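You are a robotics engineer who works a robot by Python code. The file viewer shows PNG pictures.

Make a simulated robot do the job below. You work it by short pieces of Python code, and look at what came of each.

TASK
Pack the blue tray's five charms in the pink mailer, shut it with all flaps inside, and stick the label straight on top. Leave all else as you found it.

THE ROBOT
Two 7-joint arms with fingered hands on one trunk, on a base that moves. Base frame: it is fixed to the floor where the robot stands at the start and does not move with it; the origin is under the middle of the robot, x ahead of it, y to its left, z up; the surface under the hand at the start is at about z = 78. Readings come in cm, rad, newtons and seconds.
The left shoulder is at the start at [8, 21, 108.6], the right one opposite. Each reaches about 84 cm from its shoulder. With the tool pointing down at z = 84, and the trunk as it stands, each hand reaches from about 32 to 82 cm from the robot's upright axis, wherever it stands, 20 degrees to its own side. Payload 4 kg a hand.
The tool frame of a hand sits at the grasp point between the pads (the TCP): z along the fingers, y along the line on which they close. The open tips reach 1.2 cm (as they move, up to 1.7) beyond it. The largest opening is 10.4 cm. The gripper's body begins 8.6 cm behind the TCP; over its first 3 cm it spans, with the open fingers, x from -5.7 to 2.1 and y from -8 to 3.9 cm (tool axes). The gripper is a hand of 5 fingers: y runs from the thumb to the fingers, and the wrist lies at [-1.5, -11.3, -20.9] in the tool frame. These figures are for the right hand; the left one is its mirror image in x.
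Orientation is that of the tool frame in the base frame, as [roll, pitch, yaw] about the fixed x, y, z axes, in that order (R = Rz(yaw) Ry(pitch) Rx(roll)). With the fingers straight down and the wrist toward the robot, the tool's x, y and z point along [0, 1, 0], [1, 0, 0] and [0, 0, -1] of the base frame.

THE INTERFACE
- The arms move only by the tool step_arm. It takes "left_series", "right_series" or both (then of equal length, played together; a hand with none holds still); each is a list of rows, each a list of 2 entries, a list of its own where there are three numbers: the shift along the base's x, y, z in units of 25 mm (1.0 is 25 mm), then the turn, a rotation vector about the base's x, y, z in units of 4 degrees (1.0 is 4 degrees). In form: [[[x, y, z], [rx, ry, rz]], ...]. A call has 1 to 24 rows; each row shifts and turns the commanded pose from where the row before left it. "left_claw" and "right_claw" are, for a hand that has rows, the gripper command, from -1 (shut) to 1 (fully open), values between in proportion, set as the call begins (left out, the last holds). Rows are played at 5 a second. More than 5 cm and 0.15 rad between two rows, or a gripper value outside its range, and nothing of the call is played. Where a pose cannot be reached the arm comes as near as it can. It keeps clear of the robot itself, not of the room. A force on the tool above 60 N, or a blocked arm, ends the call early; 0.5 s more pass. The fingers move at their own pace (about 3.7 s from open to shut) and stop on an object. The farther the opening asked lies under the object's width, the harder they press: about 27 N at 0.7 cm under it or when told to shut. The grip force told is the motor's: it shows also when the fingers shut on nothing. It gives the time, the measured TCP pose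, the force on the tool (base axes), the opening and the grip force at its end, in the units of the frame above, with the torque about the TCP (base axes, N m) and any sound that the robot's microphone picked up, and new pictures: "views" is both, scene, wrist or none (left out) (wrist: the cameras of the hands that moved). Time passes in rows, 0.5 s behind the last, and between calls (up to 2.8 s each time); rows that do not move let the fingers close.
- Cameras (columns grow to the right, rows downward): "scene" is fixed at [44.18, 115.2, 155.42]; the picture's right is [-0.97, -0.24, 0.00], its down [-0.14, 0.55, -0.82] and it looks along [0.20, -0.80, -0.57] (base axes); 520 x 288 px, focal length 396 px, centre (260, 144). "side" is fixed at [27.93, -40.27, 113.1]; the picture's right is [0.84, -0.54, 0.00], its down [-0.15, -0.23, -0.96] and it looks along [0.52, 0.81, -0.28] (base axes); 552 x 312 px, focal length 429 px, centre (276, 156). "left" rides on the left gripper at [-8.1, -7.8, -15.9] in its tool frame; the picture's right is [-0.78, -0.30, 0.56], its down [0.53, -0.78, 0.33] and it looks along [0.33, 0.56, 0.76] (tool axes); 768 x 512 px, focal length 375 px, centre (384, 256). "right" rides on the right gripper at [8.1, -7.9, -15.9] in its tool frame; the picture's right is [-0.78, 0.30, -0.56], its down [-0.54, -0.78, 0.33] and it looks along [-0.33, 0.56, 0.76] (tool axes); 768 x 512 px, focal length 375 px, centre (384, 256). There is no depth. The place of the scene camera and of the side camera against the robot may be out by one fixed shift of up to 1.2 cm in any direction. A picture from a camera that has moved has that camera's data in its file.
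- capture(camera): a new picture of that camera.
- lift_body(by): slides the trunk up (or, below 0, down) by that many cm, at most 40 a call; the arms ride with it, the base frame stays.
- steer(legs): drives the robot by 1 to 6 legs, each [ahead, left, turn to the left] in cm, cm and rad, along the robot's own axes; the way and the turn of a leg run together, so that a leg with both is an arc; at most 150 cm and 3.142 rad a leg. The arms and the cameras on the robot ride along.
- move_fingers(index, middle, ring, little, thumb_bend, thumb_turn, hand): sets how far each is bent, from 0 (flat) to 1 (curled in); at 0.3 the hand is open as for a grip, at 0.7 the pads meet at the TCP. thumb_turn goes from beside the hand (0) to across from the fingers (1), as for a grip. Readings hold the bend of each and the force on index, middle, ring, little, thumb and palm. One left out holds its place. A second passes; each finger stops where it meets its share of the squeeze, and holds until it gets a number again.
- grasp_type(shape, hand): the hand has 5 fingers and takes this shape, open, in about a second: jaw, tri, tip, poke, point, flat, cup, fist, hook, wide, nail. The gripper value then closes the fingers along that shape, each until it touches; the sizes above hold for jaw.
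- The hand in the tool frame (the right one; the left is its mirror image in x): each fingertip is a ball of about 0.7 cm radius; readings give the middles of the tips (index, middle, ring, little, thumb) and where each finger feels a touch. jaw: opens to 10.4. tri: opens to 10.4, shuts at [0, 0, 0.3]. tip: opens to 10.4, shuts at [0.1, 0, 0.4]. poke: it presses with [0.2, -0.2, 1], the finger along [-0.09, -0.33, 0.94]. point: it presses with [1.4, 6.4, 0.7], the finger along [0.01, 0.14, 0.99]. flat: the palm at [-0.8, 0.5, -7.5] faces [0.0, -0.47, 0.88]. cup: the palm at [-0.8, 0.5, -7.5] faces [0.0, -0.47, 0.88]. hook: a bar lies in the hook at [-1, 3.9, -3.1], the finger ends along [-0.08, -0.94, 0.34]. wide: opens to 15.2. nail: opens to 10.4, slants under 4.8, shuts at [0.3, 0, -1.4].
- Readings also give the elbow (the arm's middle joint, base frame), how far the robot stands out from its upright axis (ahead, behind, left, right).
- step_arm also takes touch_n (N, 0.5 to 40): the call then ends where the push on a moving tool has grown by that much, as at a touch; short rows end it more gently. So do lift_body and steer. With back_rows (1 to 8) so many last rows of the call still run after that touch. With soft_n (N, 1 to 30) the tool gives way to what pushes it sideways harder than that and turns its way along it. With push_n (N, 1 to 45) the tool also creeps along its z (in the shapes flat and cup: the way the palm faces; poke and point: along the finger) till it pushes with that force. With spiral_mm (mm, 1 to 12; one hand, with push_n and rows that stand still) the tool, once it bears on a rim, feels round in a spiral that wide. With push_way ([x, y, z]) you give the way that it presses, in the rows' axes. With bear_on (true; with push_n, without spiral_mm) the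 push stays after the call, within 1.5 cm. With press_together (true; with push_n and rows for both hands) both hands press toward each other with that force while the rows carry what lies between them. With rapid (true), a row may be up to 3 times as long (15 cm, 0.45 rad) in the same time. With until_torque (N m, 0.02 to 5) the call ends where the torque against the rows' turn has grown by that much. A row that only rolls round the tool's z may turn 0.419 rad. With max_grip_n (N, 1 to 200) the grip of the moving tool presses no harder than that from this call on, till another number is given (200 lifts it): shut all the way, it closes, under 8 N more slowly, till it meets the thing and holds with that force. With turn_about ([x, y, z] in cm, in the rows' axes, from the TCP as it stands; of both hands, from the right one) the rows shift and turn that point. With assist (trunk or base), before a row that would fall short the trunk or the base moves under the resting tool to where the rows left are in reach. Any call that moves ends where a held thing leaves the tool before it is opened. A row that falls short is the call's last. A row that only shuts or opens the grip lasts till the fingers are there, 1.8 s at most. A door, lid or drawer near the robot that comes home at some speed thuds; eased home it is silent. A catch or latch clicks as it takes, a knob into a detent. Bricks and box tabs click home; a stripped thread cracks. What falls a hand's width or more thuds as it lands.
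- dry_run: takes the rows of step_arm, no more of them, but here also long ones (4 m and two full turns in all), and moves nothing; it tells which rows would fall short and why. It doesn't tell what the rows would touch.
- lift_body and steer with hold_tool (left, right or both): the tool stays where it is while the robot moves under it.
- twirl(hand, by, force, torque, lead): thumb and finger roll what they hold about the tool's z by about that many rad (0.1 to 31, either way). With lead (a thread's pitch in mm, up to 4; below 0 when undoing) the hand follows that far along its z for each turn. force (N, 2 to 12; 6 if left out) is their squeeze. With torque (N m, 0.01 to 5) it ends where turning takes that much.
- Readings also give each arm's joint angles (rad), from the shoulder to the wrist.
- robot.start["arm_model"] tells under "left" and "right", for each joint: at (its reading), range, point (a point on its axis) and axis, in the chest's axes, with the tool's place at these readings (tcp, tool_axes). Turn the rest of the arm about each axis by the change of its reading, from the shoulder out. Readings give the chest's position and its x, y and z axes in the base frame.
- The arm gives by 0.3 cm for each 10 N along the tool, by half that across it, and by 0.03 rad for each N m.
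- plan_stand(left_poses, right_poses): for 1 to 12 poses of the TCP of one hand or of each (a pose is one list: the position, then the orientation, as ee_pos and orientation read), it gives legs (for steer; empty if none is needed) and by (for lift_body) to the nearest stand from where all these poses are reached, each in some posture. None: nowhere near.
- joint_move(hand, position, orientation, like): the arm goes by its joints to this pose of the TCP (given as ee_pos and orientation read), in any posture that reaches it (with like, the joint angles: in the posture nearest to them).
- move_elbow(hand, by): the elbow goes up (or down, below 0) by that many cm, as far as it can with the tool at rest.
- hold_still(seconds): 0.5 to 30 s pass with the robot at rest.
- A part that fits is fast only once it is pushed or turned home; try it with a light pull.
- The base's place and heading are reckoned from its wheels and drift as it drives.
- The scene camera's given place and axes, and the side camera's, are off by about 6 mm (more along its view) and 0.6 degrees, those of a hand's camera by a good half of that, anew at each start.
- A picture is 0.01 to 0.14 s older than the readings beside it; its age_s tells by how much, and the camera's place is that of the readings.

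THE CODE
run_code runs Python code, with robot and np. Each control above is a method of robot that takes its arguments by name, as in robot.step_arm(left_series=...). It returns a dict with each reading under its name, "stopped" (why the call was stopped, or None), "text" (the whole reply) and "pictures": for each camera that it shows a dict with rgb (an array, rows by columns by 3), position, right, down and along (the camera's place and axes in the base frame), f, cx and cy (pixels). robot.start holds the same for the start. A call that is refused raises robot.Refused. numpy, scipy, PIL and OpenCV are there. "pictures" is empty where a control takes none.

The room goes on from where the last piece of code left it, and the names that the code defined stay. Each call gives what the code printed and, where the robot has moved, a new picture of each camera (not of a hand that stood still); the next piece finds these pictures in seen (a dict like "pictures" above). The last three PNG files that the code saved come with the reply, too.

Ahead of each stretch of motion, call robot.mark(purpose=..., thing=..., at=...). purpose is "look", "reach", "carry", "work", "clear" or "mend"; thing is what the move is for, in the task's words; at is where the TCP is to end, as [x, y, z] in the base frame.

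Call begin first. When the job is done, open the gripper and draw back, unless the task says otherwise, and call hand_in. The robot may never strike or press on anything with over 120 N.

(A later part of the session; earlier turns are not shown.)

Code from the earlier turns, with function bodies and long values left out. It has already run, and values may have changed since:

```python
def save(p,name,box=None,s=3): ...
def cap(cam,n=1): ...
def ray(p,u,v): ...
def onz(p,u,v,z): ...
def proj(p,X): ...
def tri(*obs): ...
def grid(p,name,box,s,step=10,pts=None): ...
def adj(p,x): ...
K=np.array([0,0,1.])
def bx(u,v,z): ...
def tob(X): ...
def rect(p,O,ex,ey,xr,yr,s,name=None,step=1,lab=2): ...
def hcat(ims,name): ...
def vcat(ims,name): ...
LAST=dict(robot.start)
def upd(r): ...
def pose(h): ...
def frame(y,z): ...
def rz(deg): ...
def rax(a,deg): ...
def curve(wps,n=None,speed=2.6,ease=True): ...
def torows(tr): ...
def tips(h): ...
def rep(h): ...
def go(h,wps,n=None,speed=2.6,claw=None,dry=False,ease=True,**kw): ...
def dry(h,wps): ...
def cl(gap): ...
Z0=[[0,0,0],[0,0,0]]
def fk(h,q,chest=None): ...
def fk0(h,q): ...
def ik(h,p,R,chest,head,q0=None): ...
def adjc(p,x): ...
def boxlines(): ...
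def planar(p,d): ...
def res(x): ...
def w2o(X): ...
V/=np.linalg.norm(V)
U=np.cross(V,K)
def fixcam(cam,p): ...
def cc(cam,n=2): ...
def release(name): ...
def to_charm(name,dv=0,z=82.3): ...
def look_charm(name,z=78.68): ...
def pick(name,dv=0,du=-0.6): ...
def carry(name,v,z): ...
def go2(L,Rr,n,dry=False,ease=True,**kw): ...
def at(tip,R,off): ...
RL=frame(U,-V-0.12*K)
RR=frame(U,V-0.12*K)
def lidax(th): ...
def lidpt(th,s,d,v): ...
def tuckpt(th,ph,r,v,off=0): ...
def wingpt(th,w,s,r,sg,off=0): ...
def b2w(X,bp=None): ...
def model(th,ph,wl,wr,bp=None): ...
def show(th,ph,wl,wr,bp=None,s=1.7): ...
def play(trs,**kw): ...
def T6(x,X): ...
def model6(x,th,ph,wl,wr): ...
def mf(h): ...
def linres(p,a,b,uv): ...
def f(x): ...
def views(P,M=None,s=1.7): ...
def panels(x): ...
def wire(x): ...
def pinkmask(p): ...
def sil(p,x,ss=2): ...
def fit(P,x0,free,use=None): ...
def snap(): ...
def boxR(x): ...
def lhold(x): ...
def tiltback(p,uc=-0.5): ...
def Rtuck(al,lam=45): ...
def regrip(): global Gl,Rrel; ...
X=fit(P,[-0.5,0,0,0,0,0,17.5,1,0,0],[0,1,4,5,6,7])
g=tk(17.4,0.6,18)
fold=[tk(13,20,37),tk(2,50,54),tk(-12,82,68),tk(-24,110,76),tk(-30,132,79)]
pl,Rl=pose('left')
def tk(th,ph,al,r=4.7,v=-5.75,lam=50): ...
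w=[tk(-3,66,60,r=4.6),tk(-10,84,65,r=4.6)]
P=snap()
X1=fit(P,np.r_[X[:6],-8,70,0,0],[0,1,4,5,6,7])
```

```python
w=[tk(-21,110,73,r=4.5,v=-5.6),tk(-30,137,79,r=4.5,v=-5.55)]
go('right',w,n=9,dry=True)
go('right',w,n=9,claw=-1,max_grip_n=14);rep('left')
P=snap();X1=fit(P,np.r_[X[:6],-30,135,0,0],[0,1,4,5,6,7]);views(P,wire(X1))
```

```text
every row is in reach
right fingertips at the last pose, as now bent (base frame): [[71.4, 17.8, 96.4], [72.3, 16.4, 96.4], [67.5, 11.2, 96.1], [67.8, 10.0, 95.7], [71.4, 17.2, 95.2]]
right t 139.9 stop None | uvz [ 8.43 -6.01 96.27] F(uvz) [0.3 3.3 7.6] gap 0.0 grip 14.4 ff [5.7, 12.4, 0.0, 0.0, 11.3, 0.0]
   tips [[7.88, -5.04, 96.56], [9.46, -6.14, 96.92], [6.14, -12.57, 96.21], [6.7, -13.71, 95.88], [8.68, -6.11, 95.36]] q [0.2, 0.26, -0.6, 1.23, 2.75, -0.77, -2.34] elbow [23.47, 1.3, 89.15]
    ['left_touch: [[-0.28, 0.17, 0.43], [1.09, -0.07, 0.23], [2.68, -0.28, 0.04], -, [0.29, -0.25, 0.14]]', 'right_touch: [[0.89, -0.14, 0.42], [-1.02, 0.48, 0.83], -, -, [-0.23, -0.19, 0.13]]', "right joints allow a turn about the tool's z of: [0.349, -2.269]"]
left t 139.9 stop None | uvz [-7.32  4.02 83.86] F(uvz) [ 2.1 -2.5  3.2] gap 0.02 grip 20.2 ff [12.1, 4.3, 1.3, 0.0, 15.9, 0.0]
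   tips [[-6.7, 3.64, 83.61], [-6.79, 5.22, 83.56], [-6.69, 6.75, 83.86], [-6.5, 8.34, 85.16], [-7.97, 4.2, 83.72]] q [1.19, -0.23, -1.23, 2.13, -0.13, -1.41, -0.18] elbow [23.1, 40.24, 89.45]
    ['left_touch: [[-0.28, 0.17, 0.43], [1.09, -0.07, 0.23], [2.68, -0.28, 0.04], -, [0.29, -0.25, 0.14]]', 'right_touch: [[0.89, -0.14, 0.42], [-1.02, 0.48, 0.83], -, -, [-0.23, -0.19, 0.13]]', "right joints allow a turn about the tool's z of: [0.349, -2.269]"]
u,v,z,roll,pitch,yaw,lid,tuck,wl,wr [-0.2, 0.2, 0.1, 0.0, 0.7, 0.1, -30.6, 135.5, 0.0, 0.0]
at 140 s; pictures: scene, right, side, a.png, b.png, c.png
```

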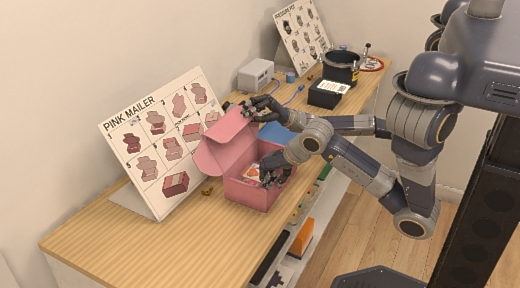

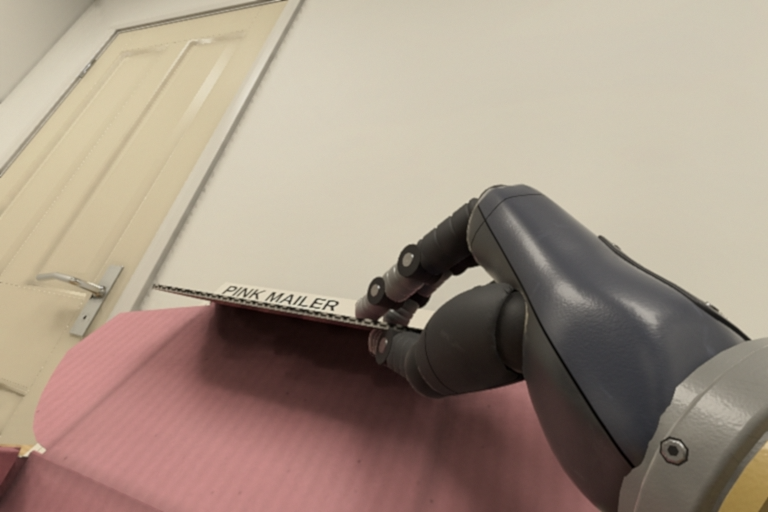

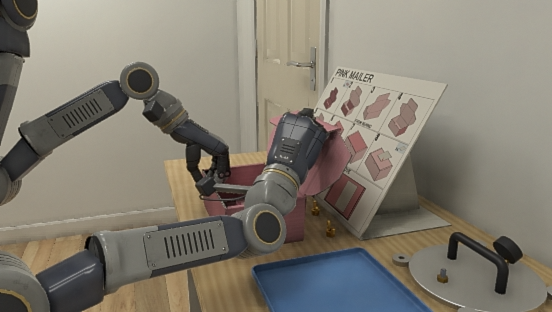

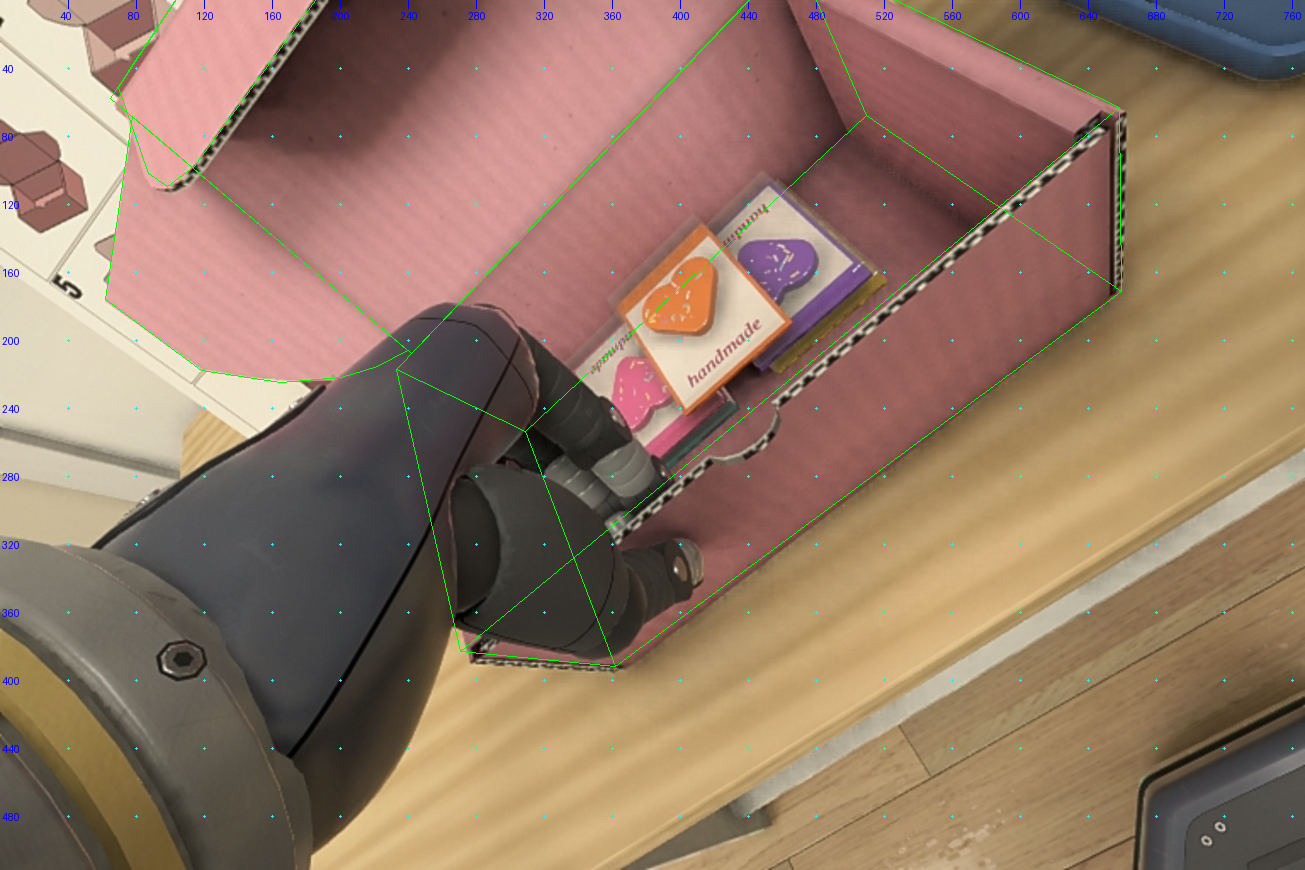

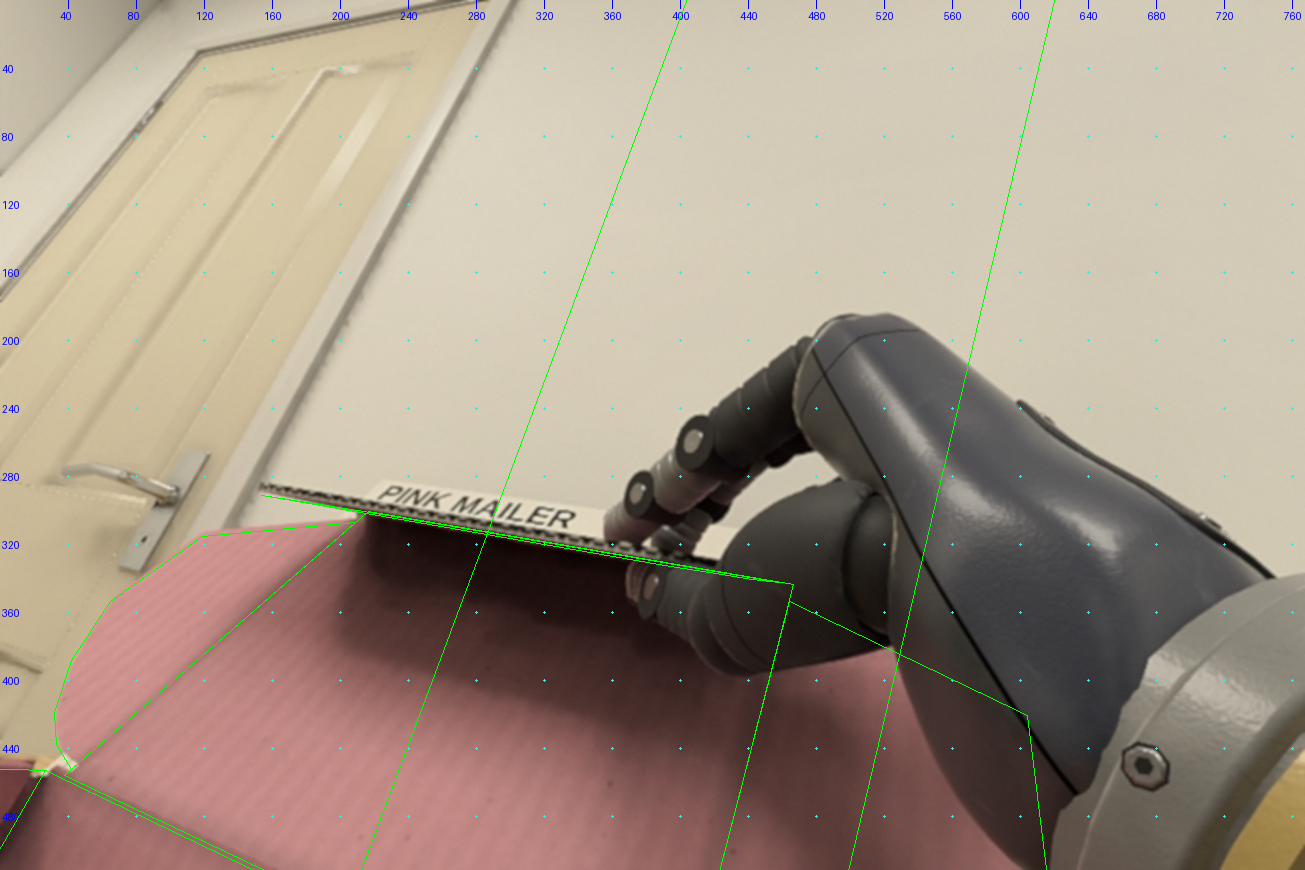

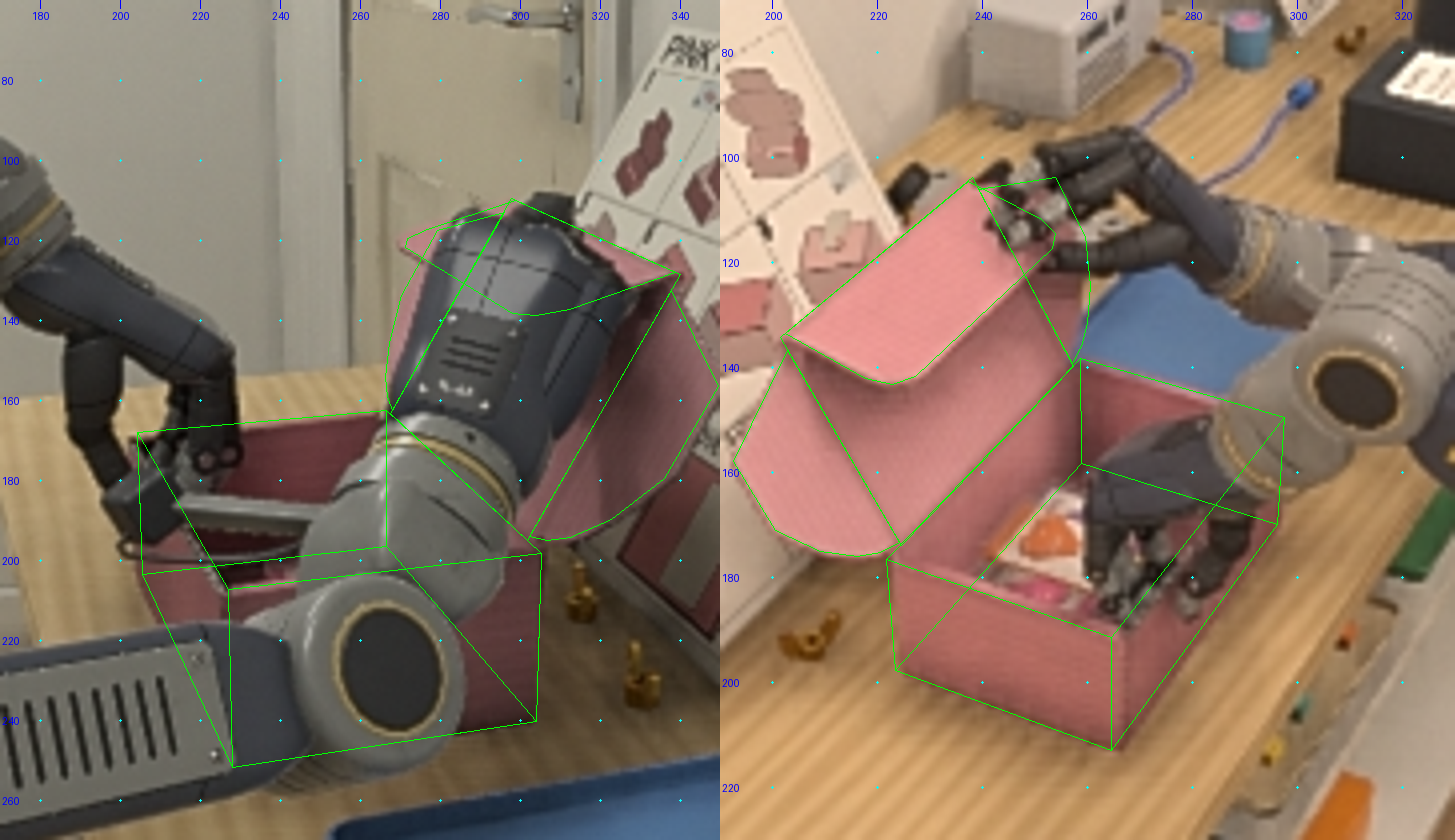

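```python
w=[tk(-12,108,72,r=4.8,v=-6)]
robot.mark(purpose='clear',thing="mailer's front flap",at=w[-1][0].tolist())
go('right',w,n=8,claw=cl(5.5));rep('left')
P=snap();X1=fit(P,np.r_[X[:6],-8,105,0,0],[0,1,5,6,7]);views(P,wire(X1))
```

```text
right t 142.1 stop None | uvz [ 4.04 -6.4  98.27] F(uvz) [0.1 0.4 0.5] gap 5.53 grip 0.1 ff [0.0, 0.1, 0.1, 0.0, 0.1, 0.0]
   tips [[4.76, -5.44, 101.69], [6.14, -6.62, 101.29], [2.33, -12.23, 98.15], [2.67, -13.47, 97.91], [3.01, -6.24, 94.73]] q [0.25, 0.06, -0.54, 1.56, 2.34, -0.58, -1.94] elbow [18.4, 3.63, 88.55]
    ['left_touch: [[-0.32, 0.09, 0.25], [1.14, -0.1, 0.24], [2.76, -0.29, -0.03], -, [0.25, -0.3, 0.28]]', "right joints allow a turn about the tool's z of: [0.524, -5.76]"]
left t 142.1 stop None | uvz [-7.32  4.13 83.94] F(uvz) [ 0.3 -1.9  2.7] gap 0.01 grip 20.0 ff [11.8, 3.7, 1.2, 0.0, 16.6, 0.0]
   tips [[-6.89, 3.8, 83.69], [-6.8, 5.34, 83.65], [-6.7, 6.87, 83.95], [-6.51, 8.45, 85.25], [-7.98, 4.31, 83.81]] q [1.19, -0.24, -1.23, 2.13, -0.13, -1.41, -0.18] elbow [23.05, 40.38, 89.43]
    ['left_touch: [[-0.32, 0.09, 0.25], [1.14, -0.1, 0.24], [2.76, -0.29, -0.03], -, [0.25, -0.3, 0.28]]', "right joints allow a turn about the tool's z of: [0.524, -5.76]"]
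u,v,z,roll,pitch,yaw,lid,tuck,wl,wr [-0.5, 0.2, 0.0, 0.0, 0.0, 0.6, -4.0, 70.4, 0.0, 0.0]
at 142 s; pictures: scene, right, side, a.png, b.png, c.png
```

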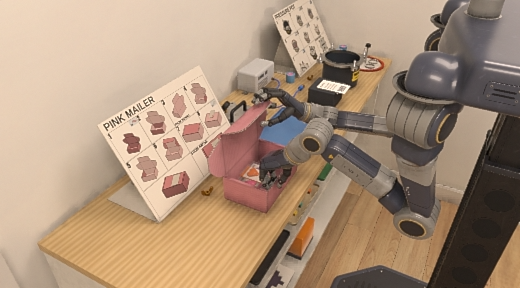

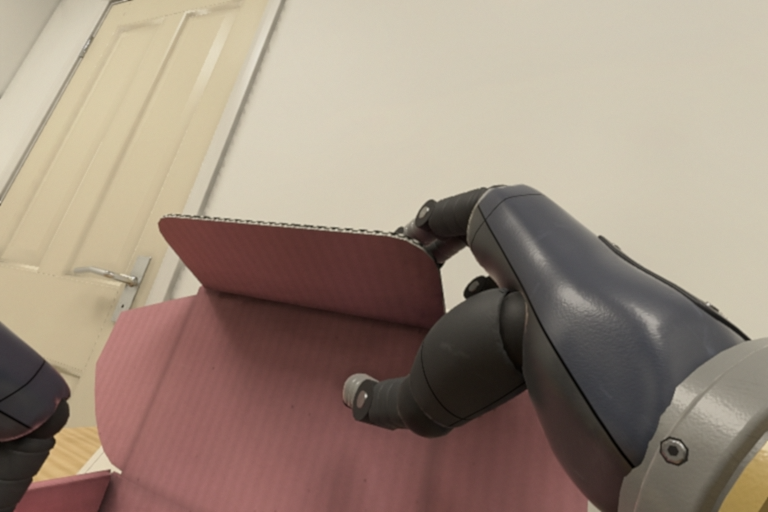

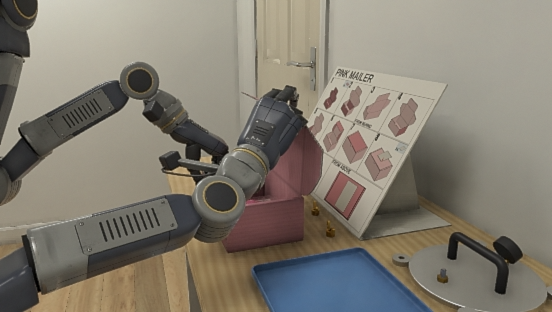

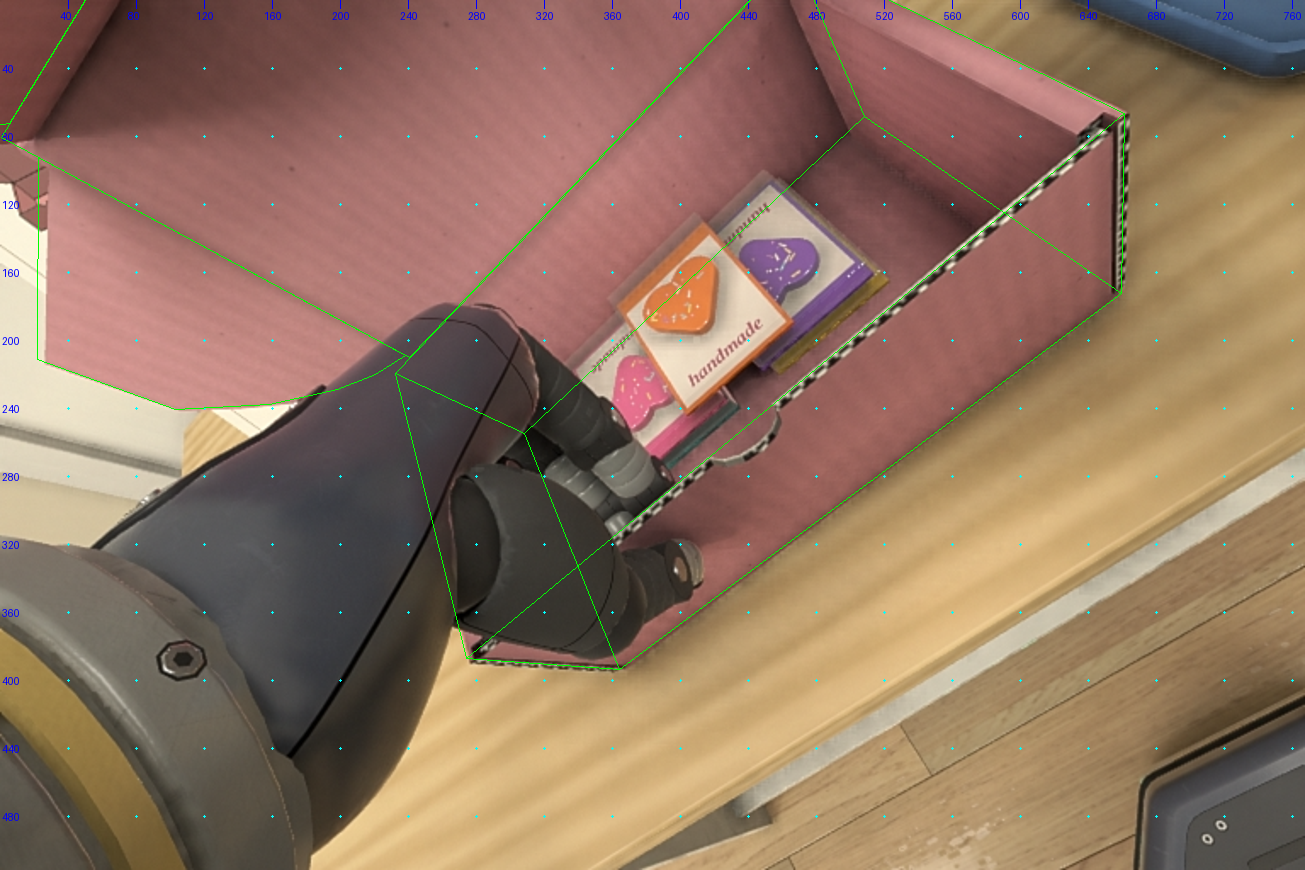

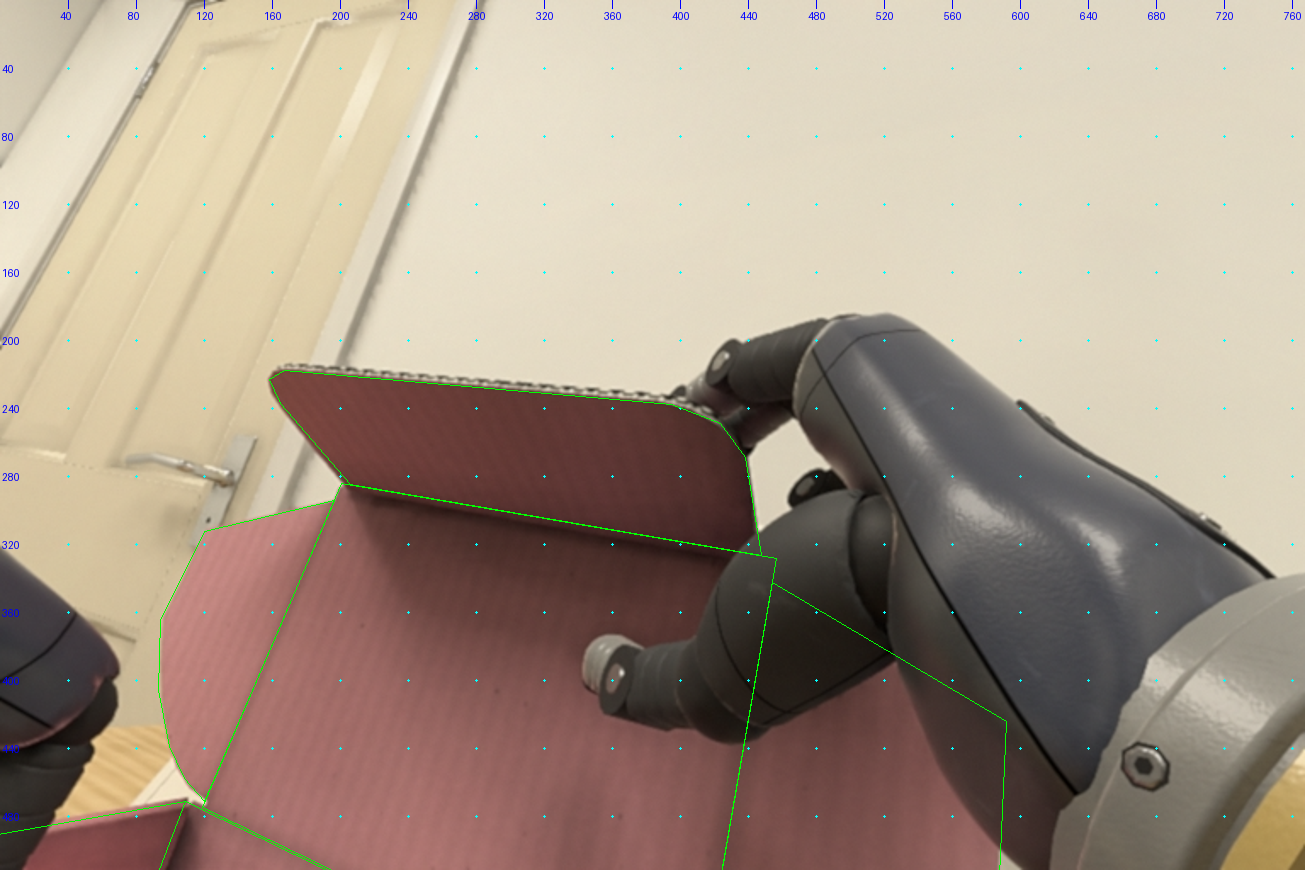

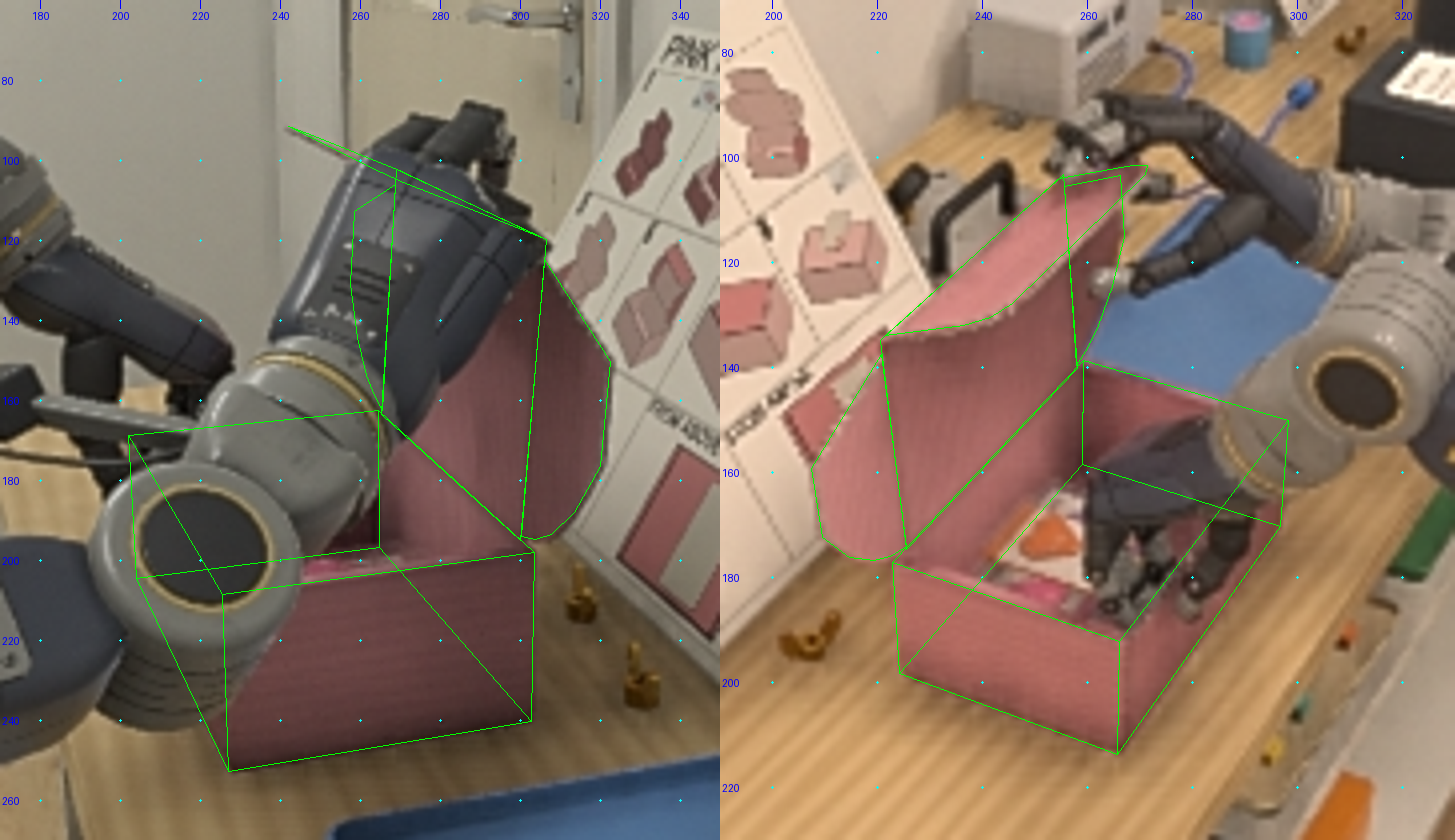

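```python
X=X1.copy();X[2:5]=0
def TH(gap,h='right'): return np.array([0,-(gap/2+0.75),0.25])
def wp(h,th,w,r,gap,off=0.95,s=7.0):
    sg=1 if h=='left' else -1
    return at(T6(X,wingpt(th,w,s,r,sg,off)),rz(X[5])*(RL if h=='left' else RR),TH(gap))
p,R=pose('right')
out=[(p+(-1.0*U-5.5*V+0.5*K),Rtuck(58,56)),(bx(3,-18,96.5),Rtuck(28,70)),(bx(7,-21,94.3),RR)]
st=[wp('right',-4,0,8.6,5.3,off=2.2),wp('right',-4,0,5.6,5.3,off=2.0)]
sw=[wp('right',0,w,r,5.3) for w,r in[(25,5.6),(50,5.4),(75,5.1),(100,4.9),(125,4.8)]]
pin=(T6(X,lidpt(-2,7,0.2,-5.4)),rz(X[5])*RR)
dry('right',out+st+sw+[pin])
go('right',out,n=16,dry=True)
robot.mark(purpose='reach',thing="mailer's right flap",at=st[-1][0].tolist())
go('right',out,n=16)
upd(robot.grasp_type(shape='jaw',hand='right'))
```

```text
every row is in reach
right fingertips at the last pose, as now bent (base frame): [[72.9, 18.2, 94.0], [72.8, 17.9, 92.3], [67.3, 13.1, 91.4], [67.0, 12.3, 90.4], [65.9, 19.7, 93.2]]
every row is in reach
right fingertips at the last pose, as now bent (base frame): [[69.7, 2.6, 95.2], [69.6, 2.4, 93.4], [64.1, -2.4, 92.5], [63.8, -3.2, 91.5], [62.8, 4.2, 94.3]]
right t 145.8 stop None | uvz [  6.89 -21.1   94.37] F(uvz) [-0.3 -0.5 -0.6] gap 5.52 grip 0.1 ff [0.1, 0.0, 0.0, 0.0, 0.1, 0.1]
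   tips [[10.37, -20.55, 95.22], [10.42, -20.76, 93.37], [6.17, -26.85, 92.53], [6.03, -27.67, 91.52], [3.21, -20.85, 94.34]] q [0.56, 0.33, -0.36, 1.39, 1.53, -1.15, 0.11] elbow [23.48, -1.42, 89.76]
    ['left_touch: [[-0.24, 0.1, 0.33], [0.97, 0.09, 0.33], [2.61, -0.29, 0.03], -, [0.21, -0.32, 0.14]]', "right joints allow a turn about the tool's z of: [2.443, -1.571]"]
at 147 s; pictures: scene, right, side
```

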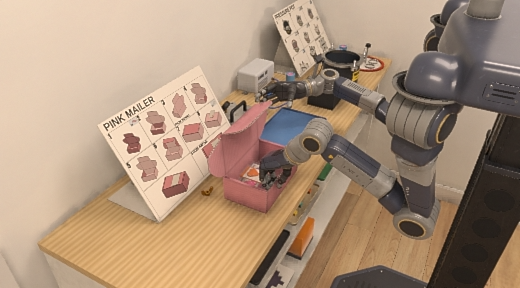

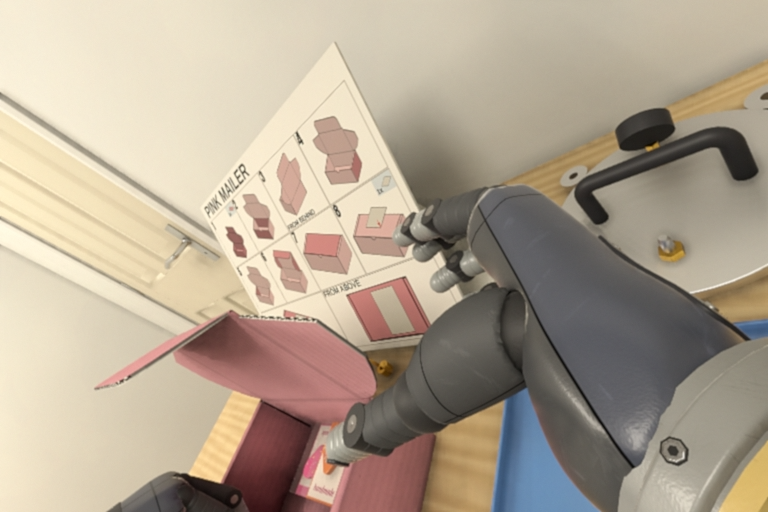

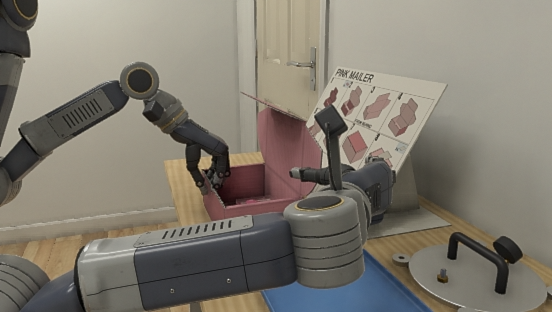

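```python
st=[wp('right',-4,0,9.3,5.3,off=2.2),wp('right',-4,0,5.6,5.3,off=2.0)]
go('right',st,n=12,claw=cl(5.3),max_grip_n=14)
robot.mark(purpose='work',thing="mailer's right flap",at=pin[0].tolist())
go('right',sw[:3],n=8);rep('left')
P=snap();X1=fit(P,np.r_[X[:6],2,70,0,70],[0,1,5,6,7,9]);views(P,wire(X1))
```

```text
right t 149.8 stop None | uvz [ 12.07 -15.18  93.09] F(uvz) [-0.8  0.1  0.5] gap 5.31 grip 0.0 ff [0.0, 0.0, 0.0, 0.0, 0.0, 0.0]
   tips [[15.44, -14.77, 93.69], [15.46, -14.9, 91.88], [15.48, -15.41, 90.36], [15.71, -16.83, 89.03], [8.73, -14.86, 93.04]] q [0.36, 0.46, -0.38, 1.19, 1.58, -0.96, 0.06] elbow [27.82, -2.34, 90.79]
    ['left_touch: [[-0.78, 0.23, 0.42], [1.07, -0.07, 0.3], [2.73, -0.32, 0.02], -, [0.02, -0.17, 0.17]]', "right joints allow a turn about the tool's z of: [2.269, -1.047]"]
right t 151.8 stop None | uvz [  4.86 -12.16  93.25] F(uvz) [ 3.7 -1.2  0.4] gap 5.23 grip 0.1 ff [0.1, 0.1, 0.1, 0.0, 3.3, 0.1]
   tips [[8.23, -11.74, 93.85], [8.25, -11.87, 92.04], [8.27, -12.38, 90.52], [8.5, -13.81, 89.19], [1.6, -11.97, 93.3]] q [0.39, 0.21, -0.4, 1.5, 1.44, -0.95, 0.15] elbow [21.57, 1.47, 88.89]
    ['left_touch: [[-0.63, 0.06, 0.33], [1.17, -0.16, 0.27], [2.84, -0.26, 0.04], [4.14, -0.09, -1.33], [0.09, -0.33, 0.31]]', 'right_touch: [-, -, -, -, [-0.57, -4.04, 0.39]]', "right joints allow a turn about the tool's z of: [2.793, -1.745]"]
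left t 151.8 stop None | uvz [-7.39  4.29 83.92] F(uvz) [-3.5  1.4  4.1] gap 0.01 grip 20.1 ff [7.4, 3.0, 3.0, 0.5, 18.0, 0.0]
   tips [[-6.99, 3.65, 83.62], [-6.73, 5.33, 83.56], [-6.67, 7.04, 83.82], [-6.56, 8.44, 85.18], [-8.15, 4.41, 83.59]] q [1.19, -0.23, -1.23, 2.14, -0.13, -1.42, -0.18] elbow [23.49, 40.36, 89.84]
    ['left_touch: [[-0.63, 0.06, 0.33], [1.17, -0.16, 0.27], [2.84, -0.26, 0.04], [4.14, -0.09, -1.33], [0.09, -0.33, 0.31]]', 'right_touch: [-, -, -, -, [-0.57, -4.04, 0.39]]', "right joints allow a turn about the tool's z of: [2.793, -1.745]"]
u,v,z,roll,pitch,yaw,lid,tuck,wl,wr [-1.1, -0.4, 0.0, 0.0, 0.0, -3.9, 28.5, 68.5, 0.0, 69.0]
at 152 s; pictures: scene, right, side, a.png, b.png, c.png
```

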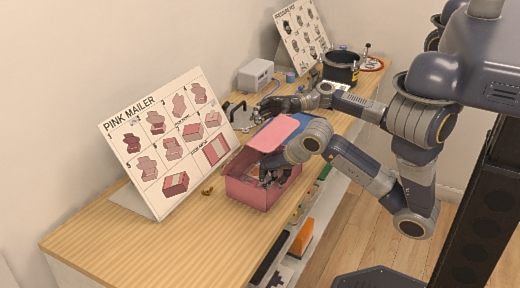

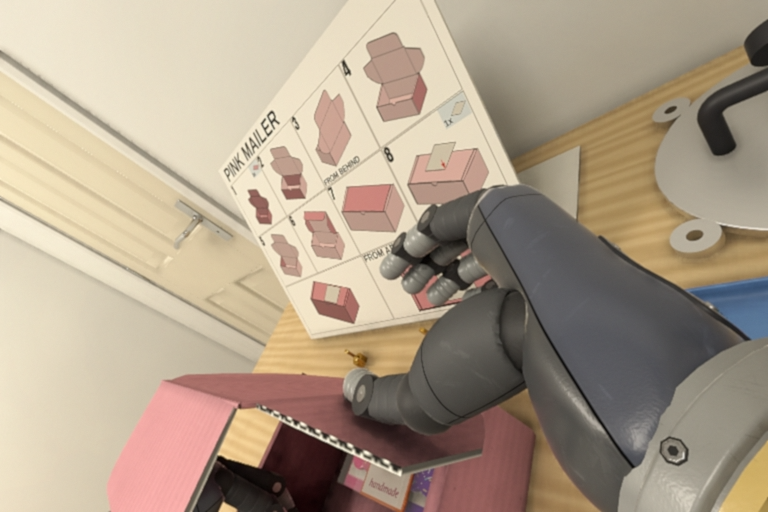

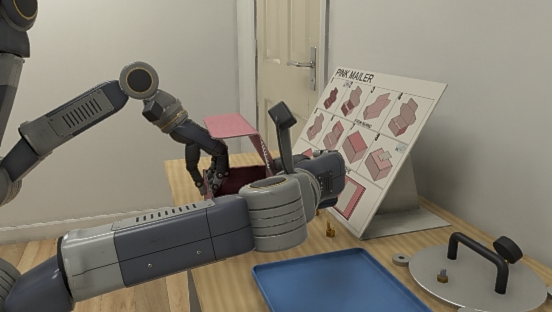

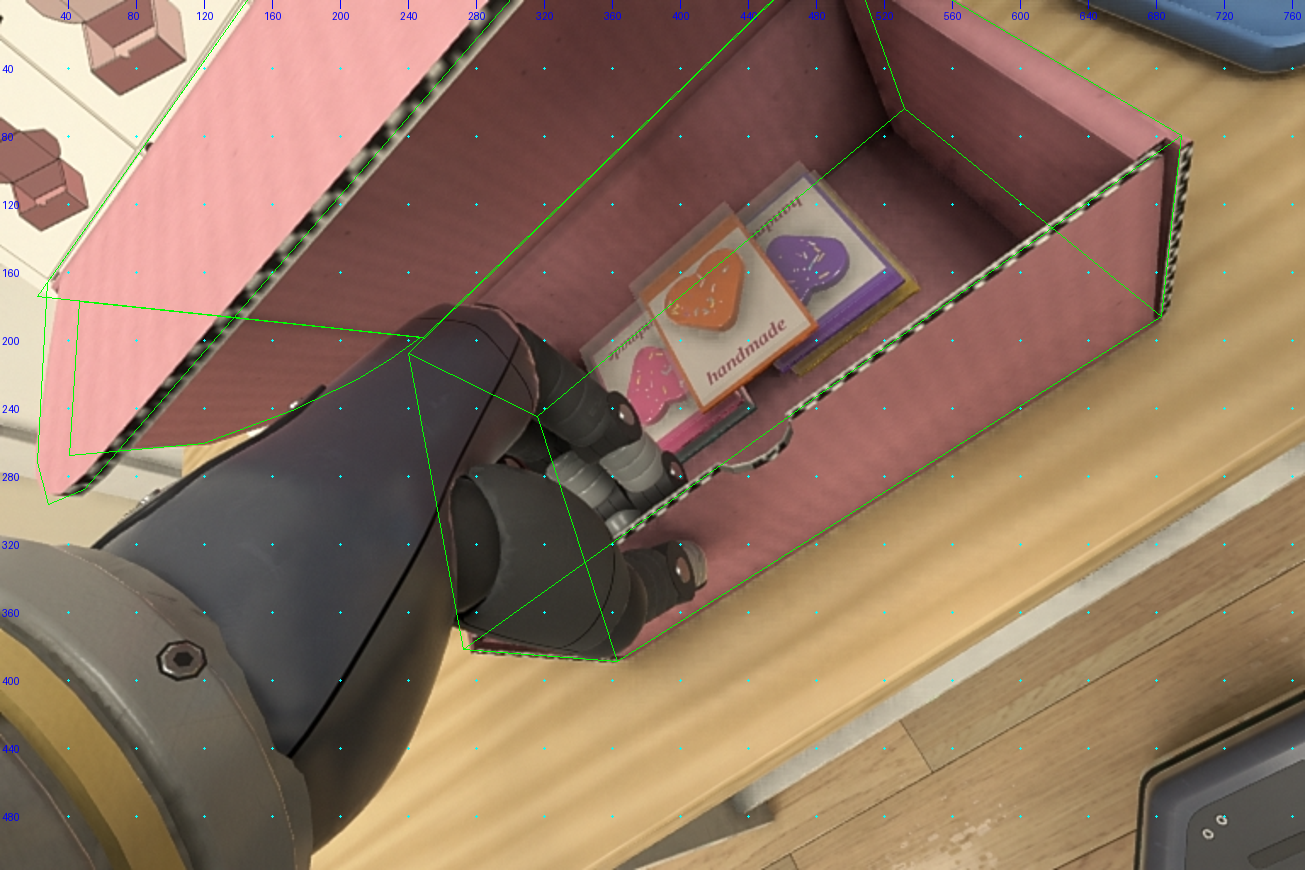

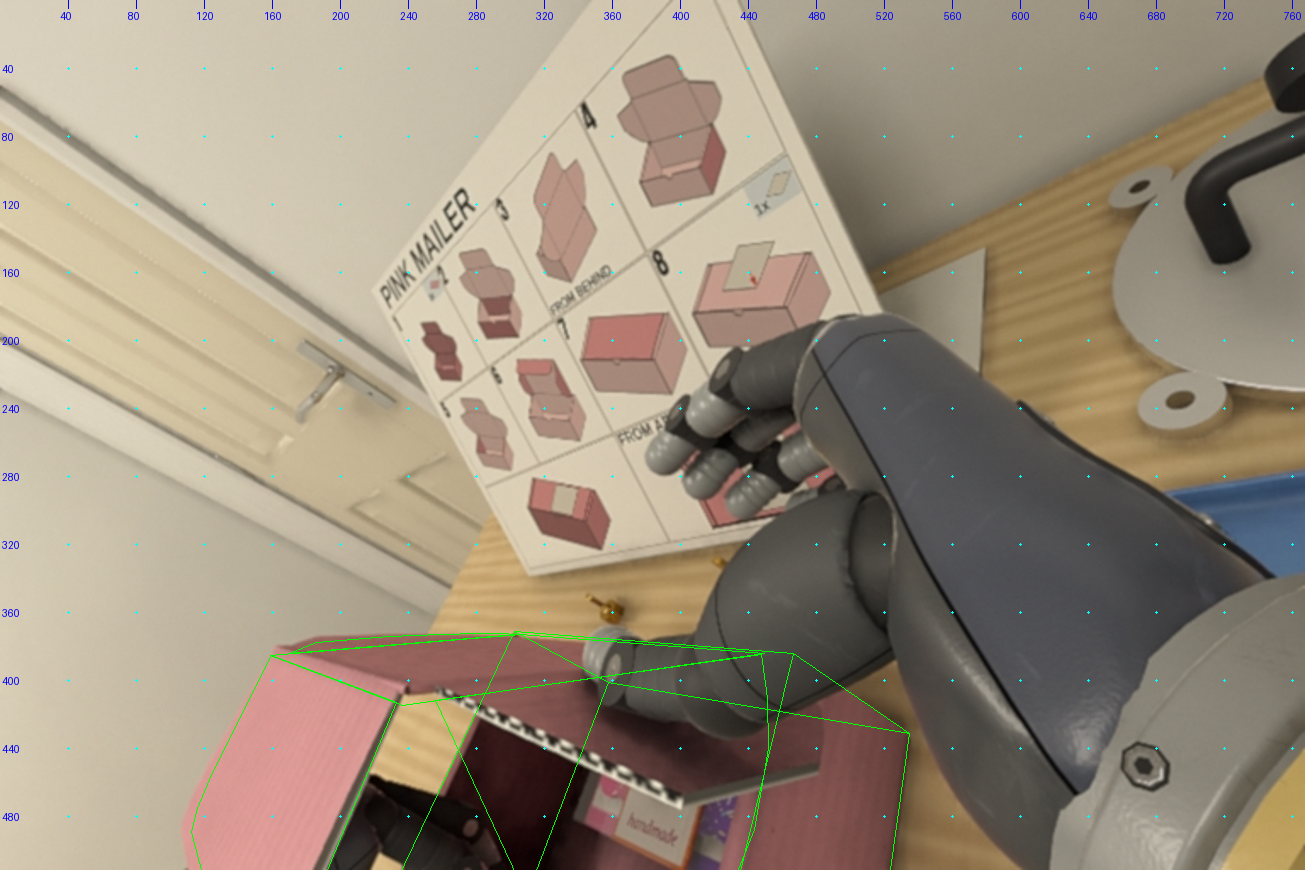

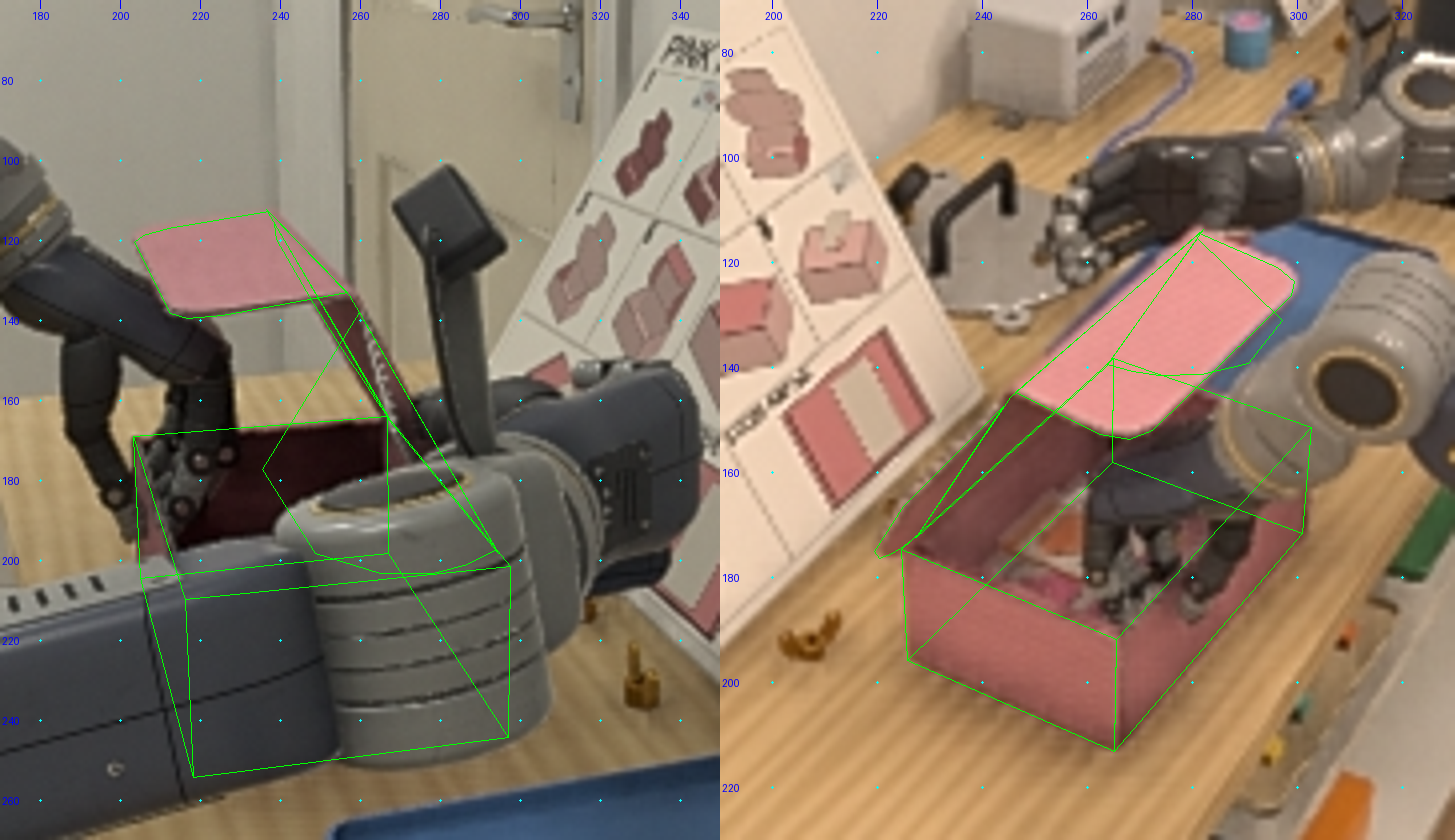

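```python
X1=fit(P,np.r_[X1[:8],0,13],[0,1,5,6,7,9])
def wpx(h,x,th,w,r,s,gap=5.3,off=0.95,R=None):
    sg=1 if h=='left' else -1
    return at(T6(np.array([x[0],x[1],0,0,0,x[2]]),wingpt(th,w,s,r,sg,off)),R if R is not None else (RL if h=='left' else RR),TH(gap))
w=[wpx('right',(-1.1,-.4,-3.9),24,16,5.9,6.6,off=1.2),wpx('right',(-1.1,-.4,-3.9),23,35,6.0,6.4),wpx('right',(-1.0,-.3,-3),21,55,6.0,6.4)]
go('right',w,n=9);rep('left')
P=snap();X1=fit(P,np.r_[X1[:6],20,70,0,55],[0,1,5,6,7,9]);views(P,wire(X1))
```

```text
u,v,z,roll,pitch,yaw,lid,tuck,wl,wr [-1.1, -0.4, 0.0, 0.0, 0.0, -3.9, 28.5, 68.1, 0.0, 15.3]
right t 154.2 stop None | uvz [  1.91 -14.58  90.49] F(uvz) [ 1.  -3.   1.4] gap 5.32 grip 0.0 ff [0.0, 0.1, 0.0, 0.0, 3.1, 0.0]
   tips [[5.27, -14.17, 91.1], [5.3, -14.29, 89.29], [5.33, -14.79, 87.77], [5.56, -16.21, 86.43], [-1.57, -14.26, 90.56]] q [0.46, 0.1, -0.35, 1.52, 1.48, -1.05, 0.02] elbow [18.75, 3.56, 88.58]
    ['left_touch: [[-0.8, -0.07, 0.4], [1.12, 0.02, 0.28], [2.69, -0.14, 0.01], -, [-0.02, -0.23, 0.28]]', 'right_touch: [-, -, -, -, [0.47, -3.82, 1.15]]', "right joints allow a turn about the tool's z of: [2.967, -1.745]"]
left t 154.2 stop None | uvz [-7.4   4.18 83.86] F(uvz) [-2.3  2.1  2.5] gap 0.09 grip 20.0 ff [7.8, 2.8, 5.0, 0.0, 17.1, 0.0]
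   tips [[-7.03, 3.51, 83.45], [-6.75, 5.22, 83.5], [-6.66, 6.82, 83.93], [-6.32, 8.32, 85.09], [-8.24, 4.2, 83.61]] q [1.19, -0.23, -1.23, 2.13, -0.13, -1.42, -0.18] elbow [23.33, 40.71, 89.46]
    ['left_touch: [[-0.8, -0.07, 0.4], [1.12, 0.02, 0.28], [2.69, -0.14, 0.01], -, [-0.02, -0.23, 0.28]]', 'right_touch: [-, -, -, -, [0.47, -3.82, 1.15]]', "right joints allow a turn about the tool's z of: [2.967, -1.745]"]
u,v,z,roll,pitch,yaw,lid,tuck,wl,wr [-1.2, -0.6, 0.0, 0.0, 0.0, -5.4, 18.0, 69.6, 0.0, 61.0]
at 154 s; pictures: scene, right, side, a.png, b.png, c.png
```

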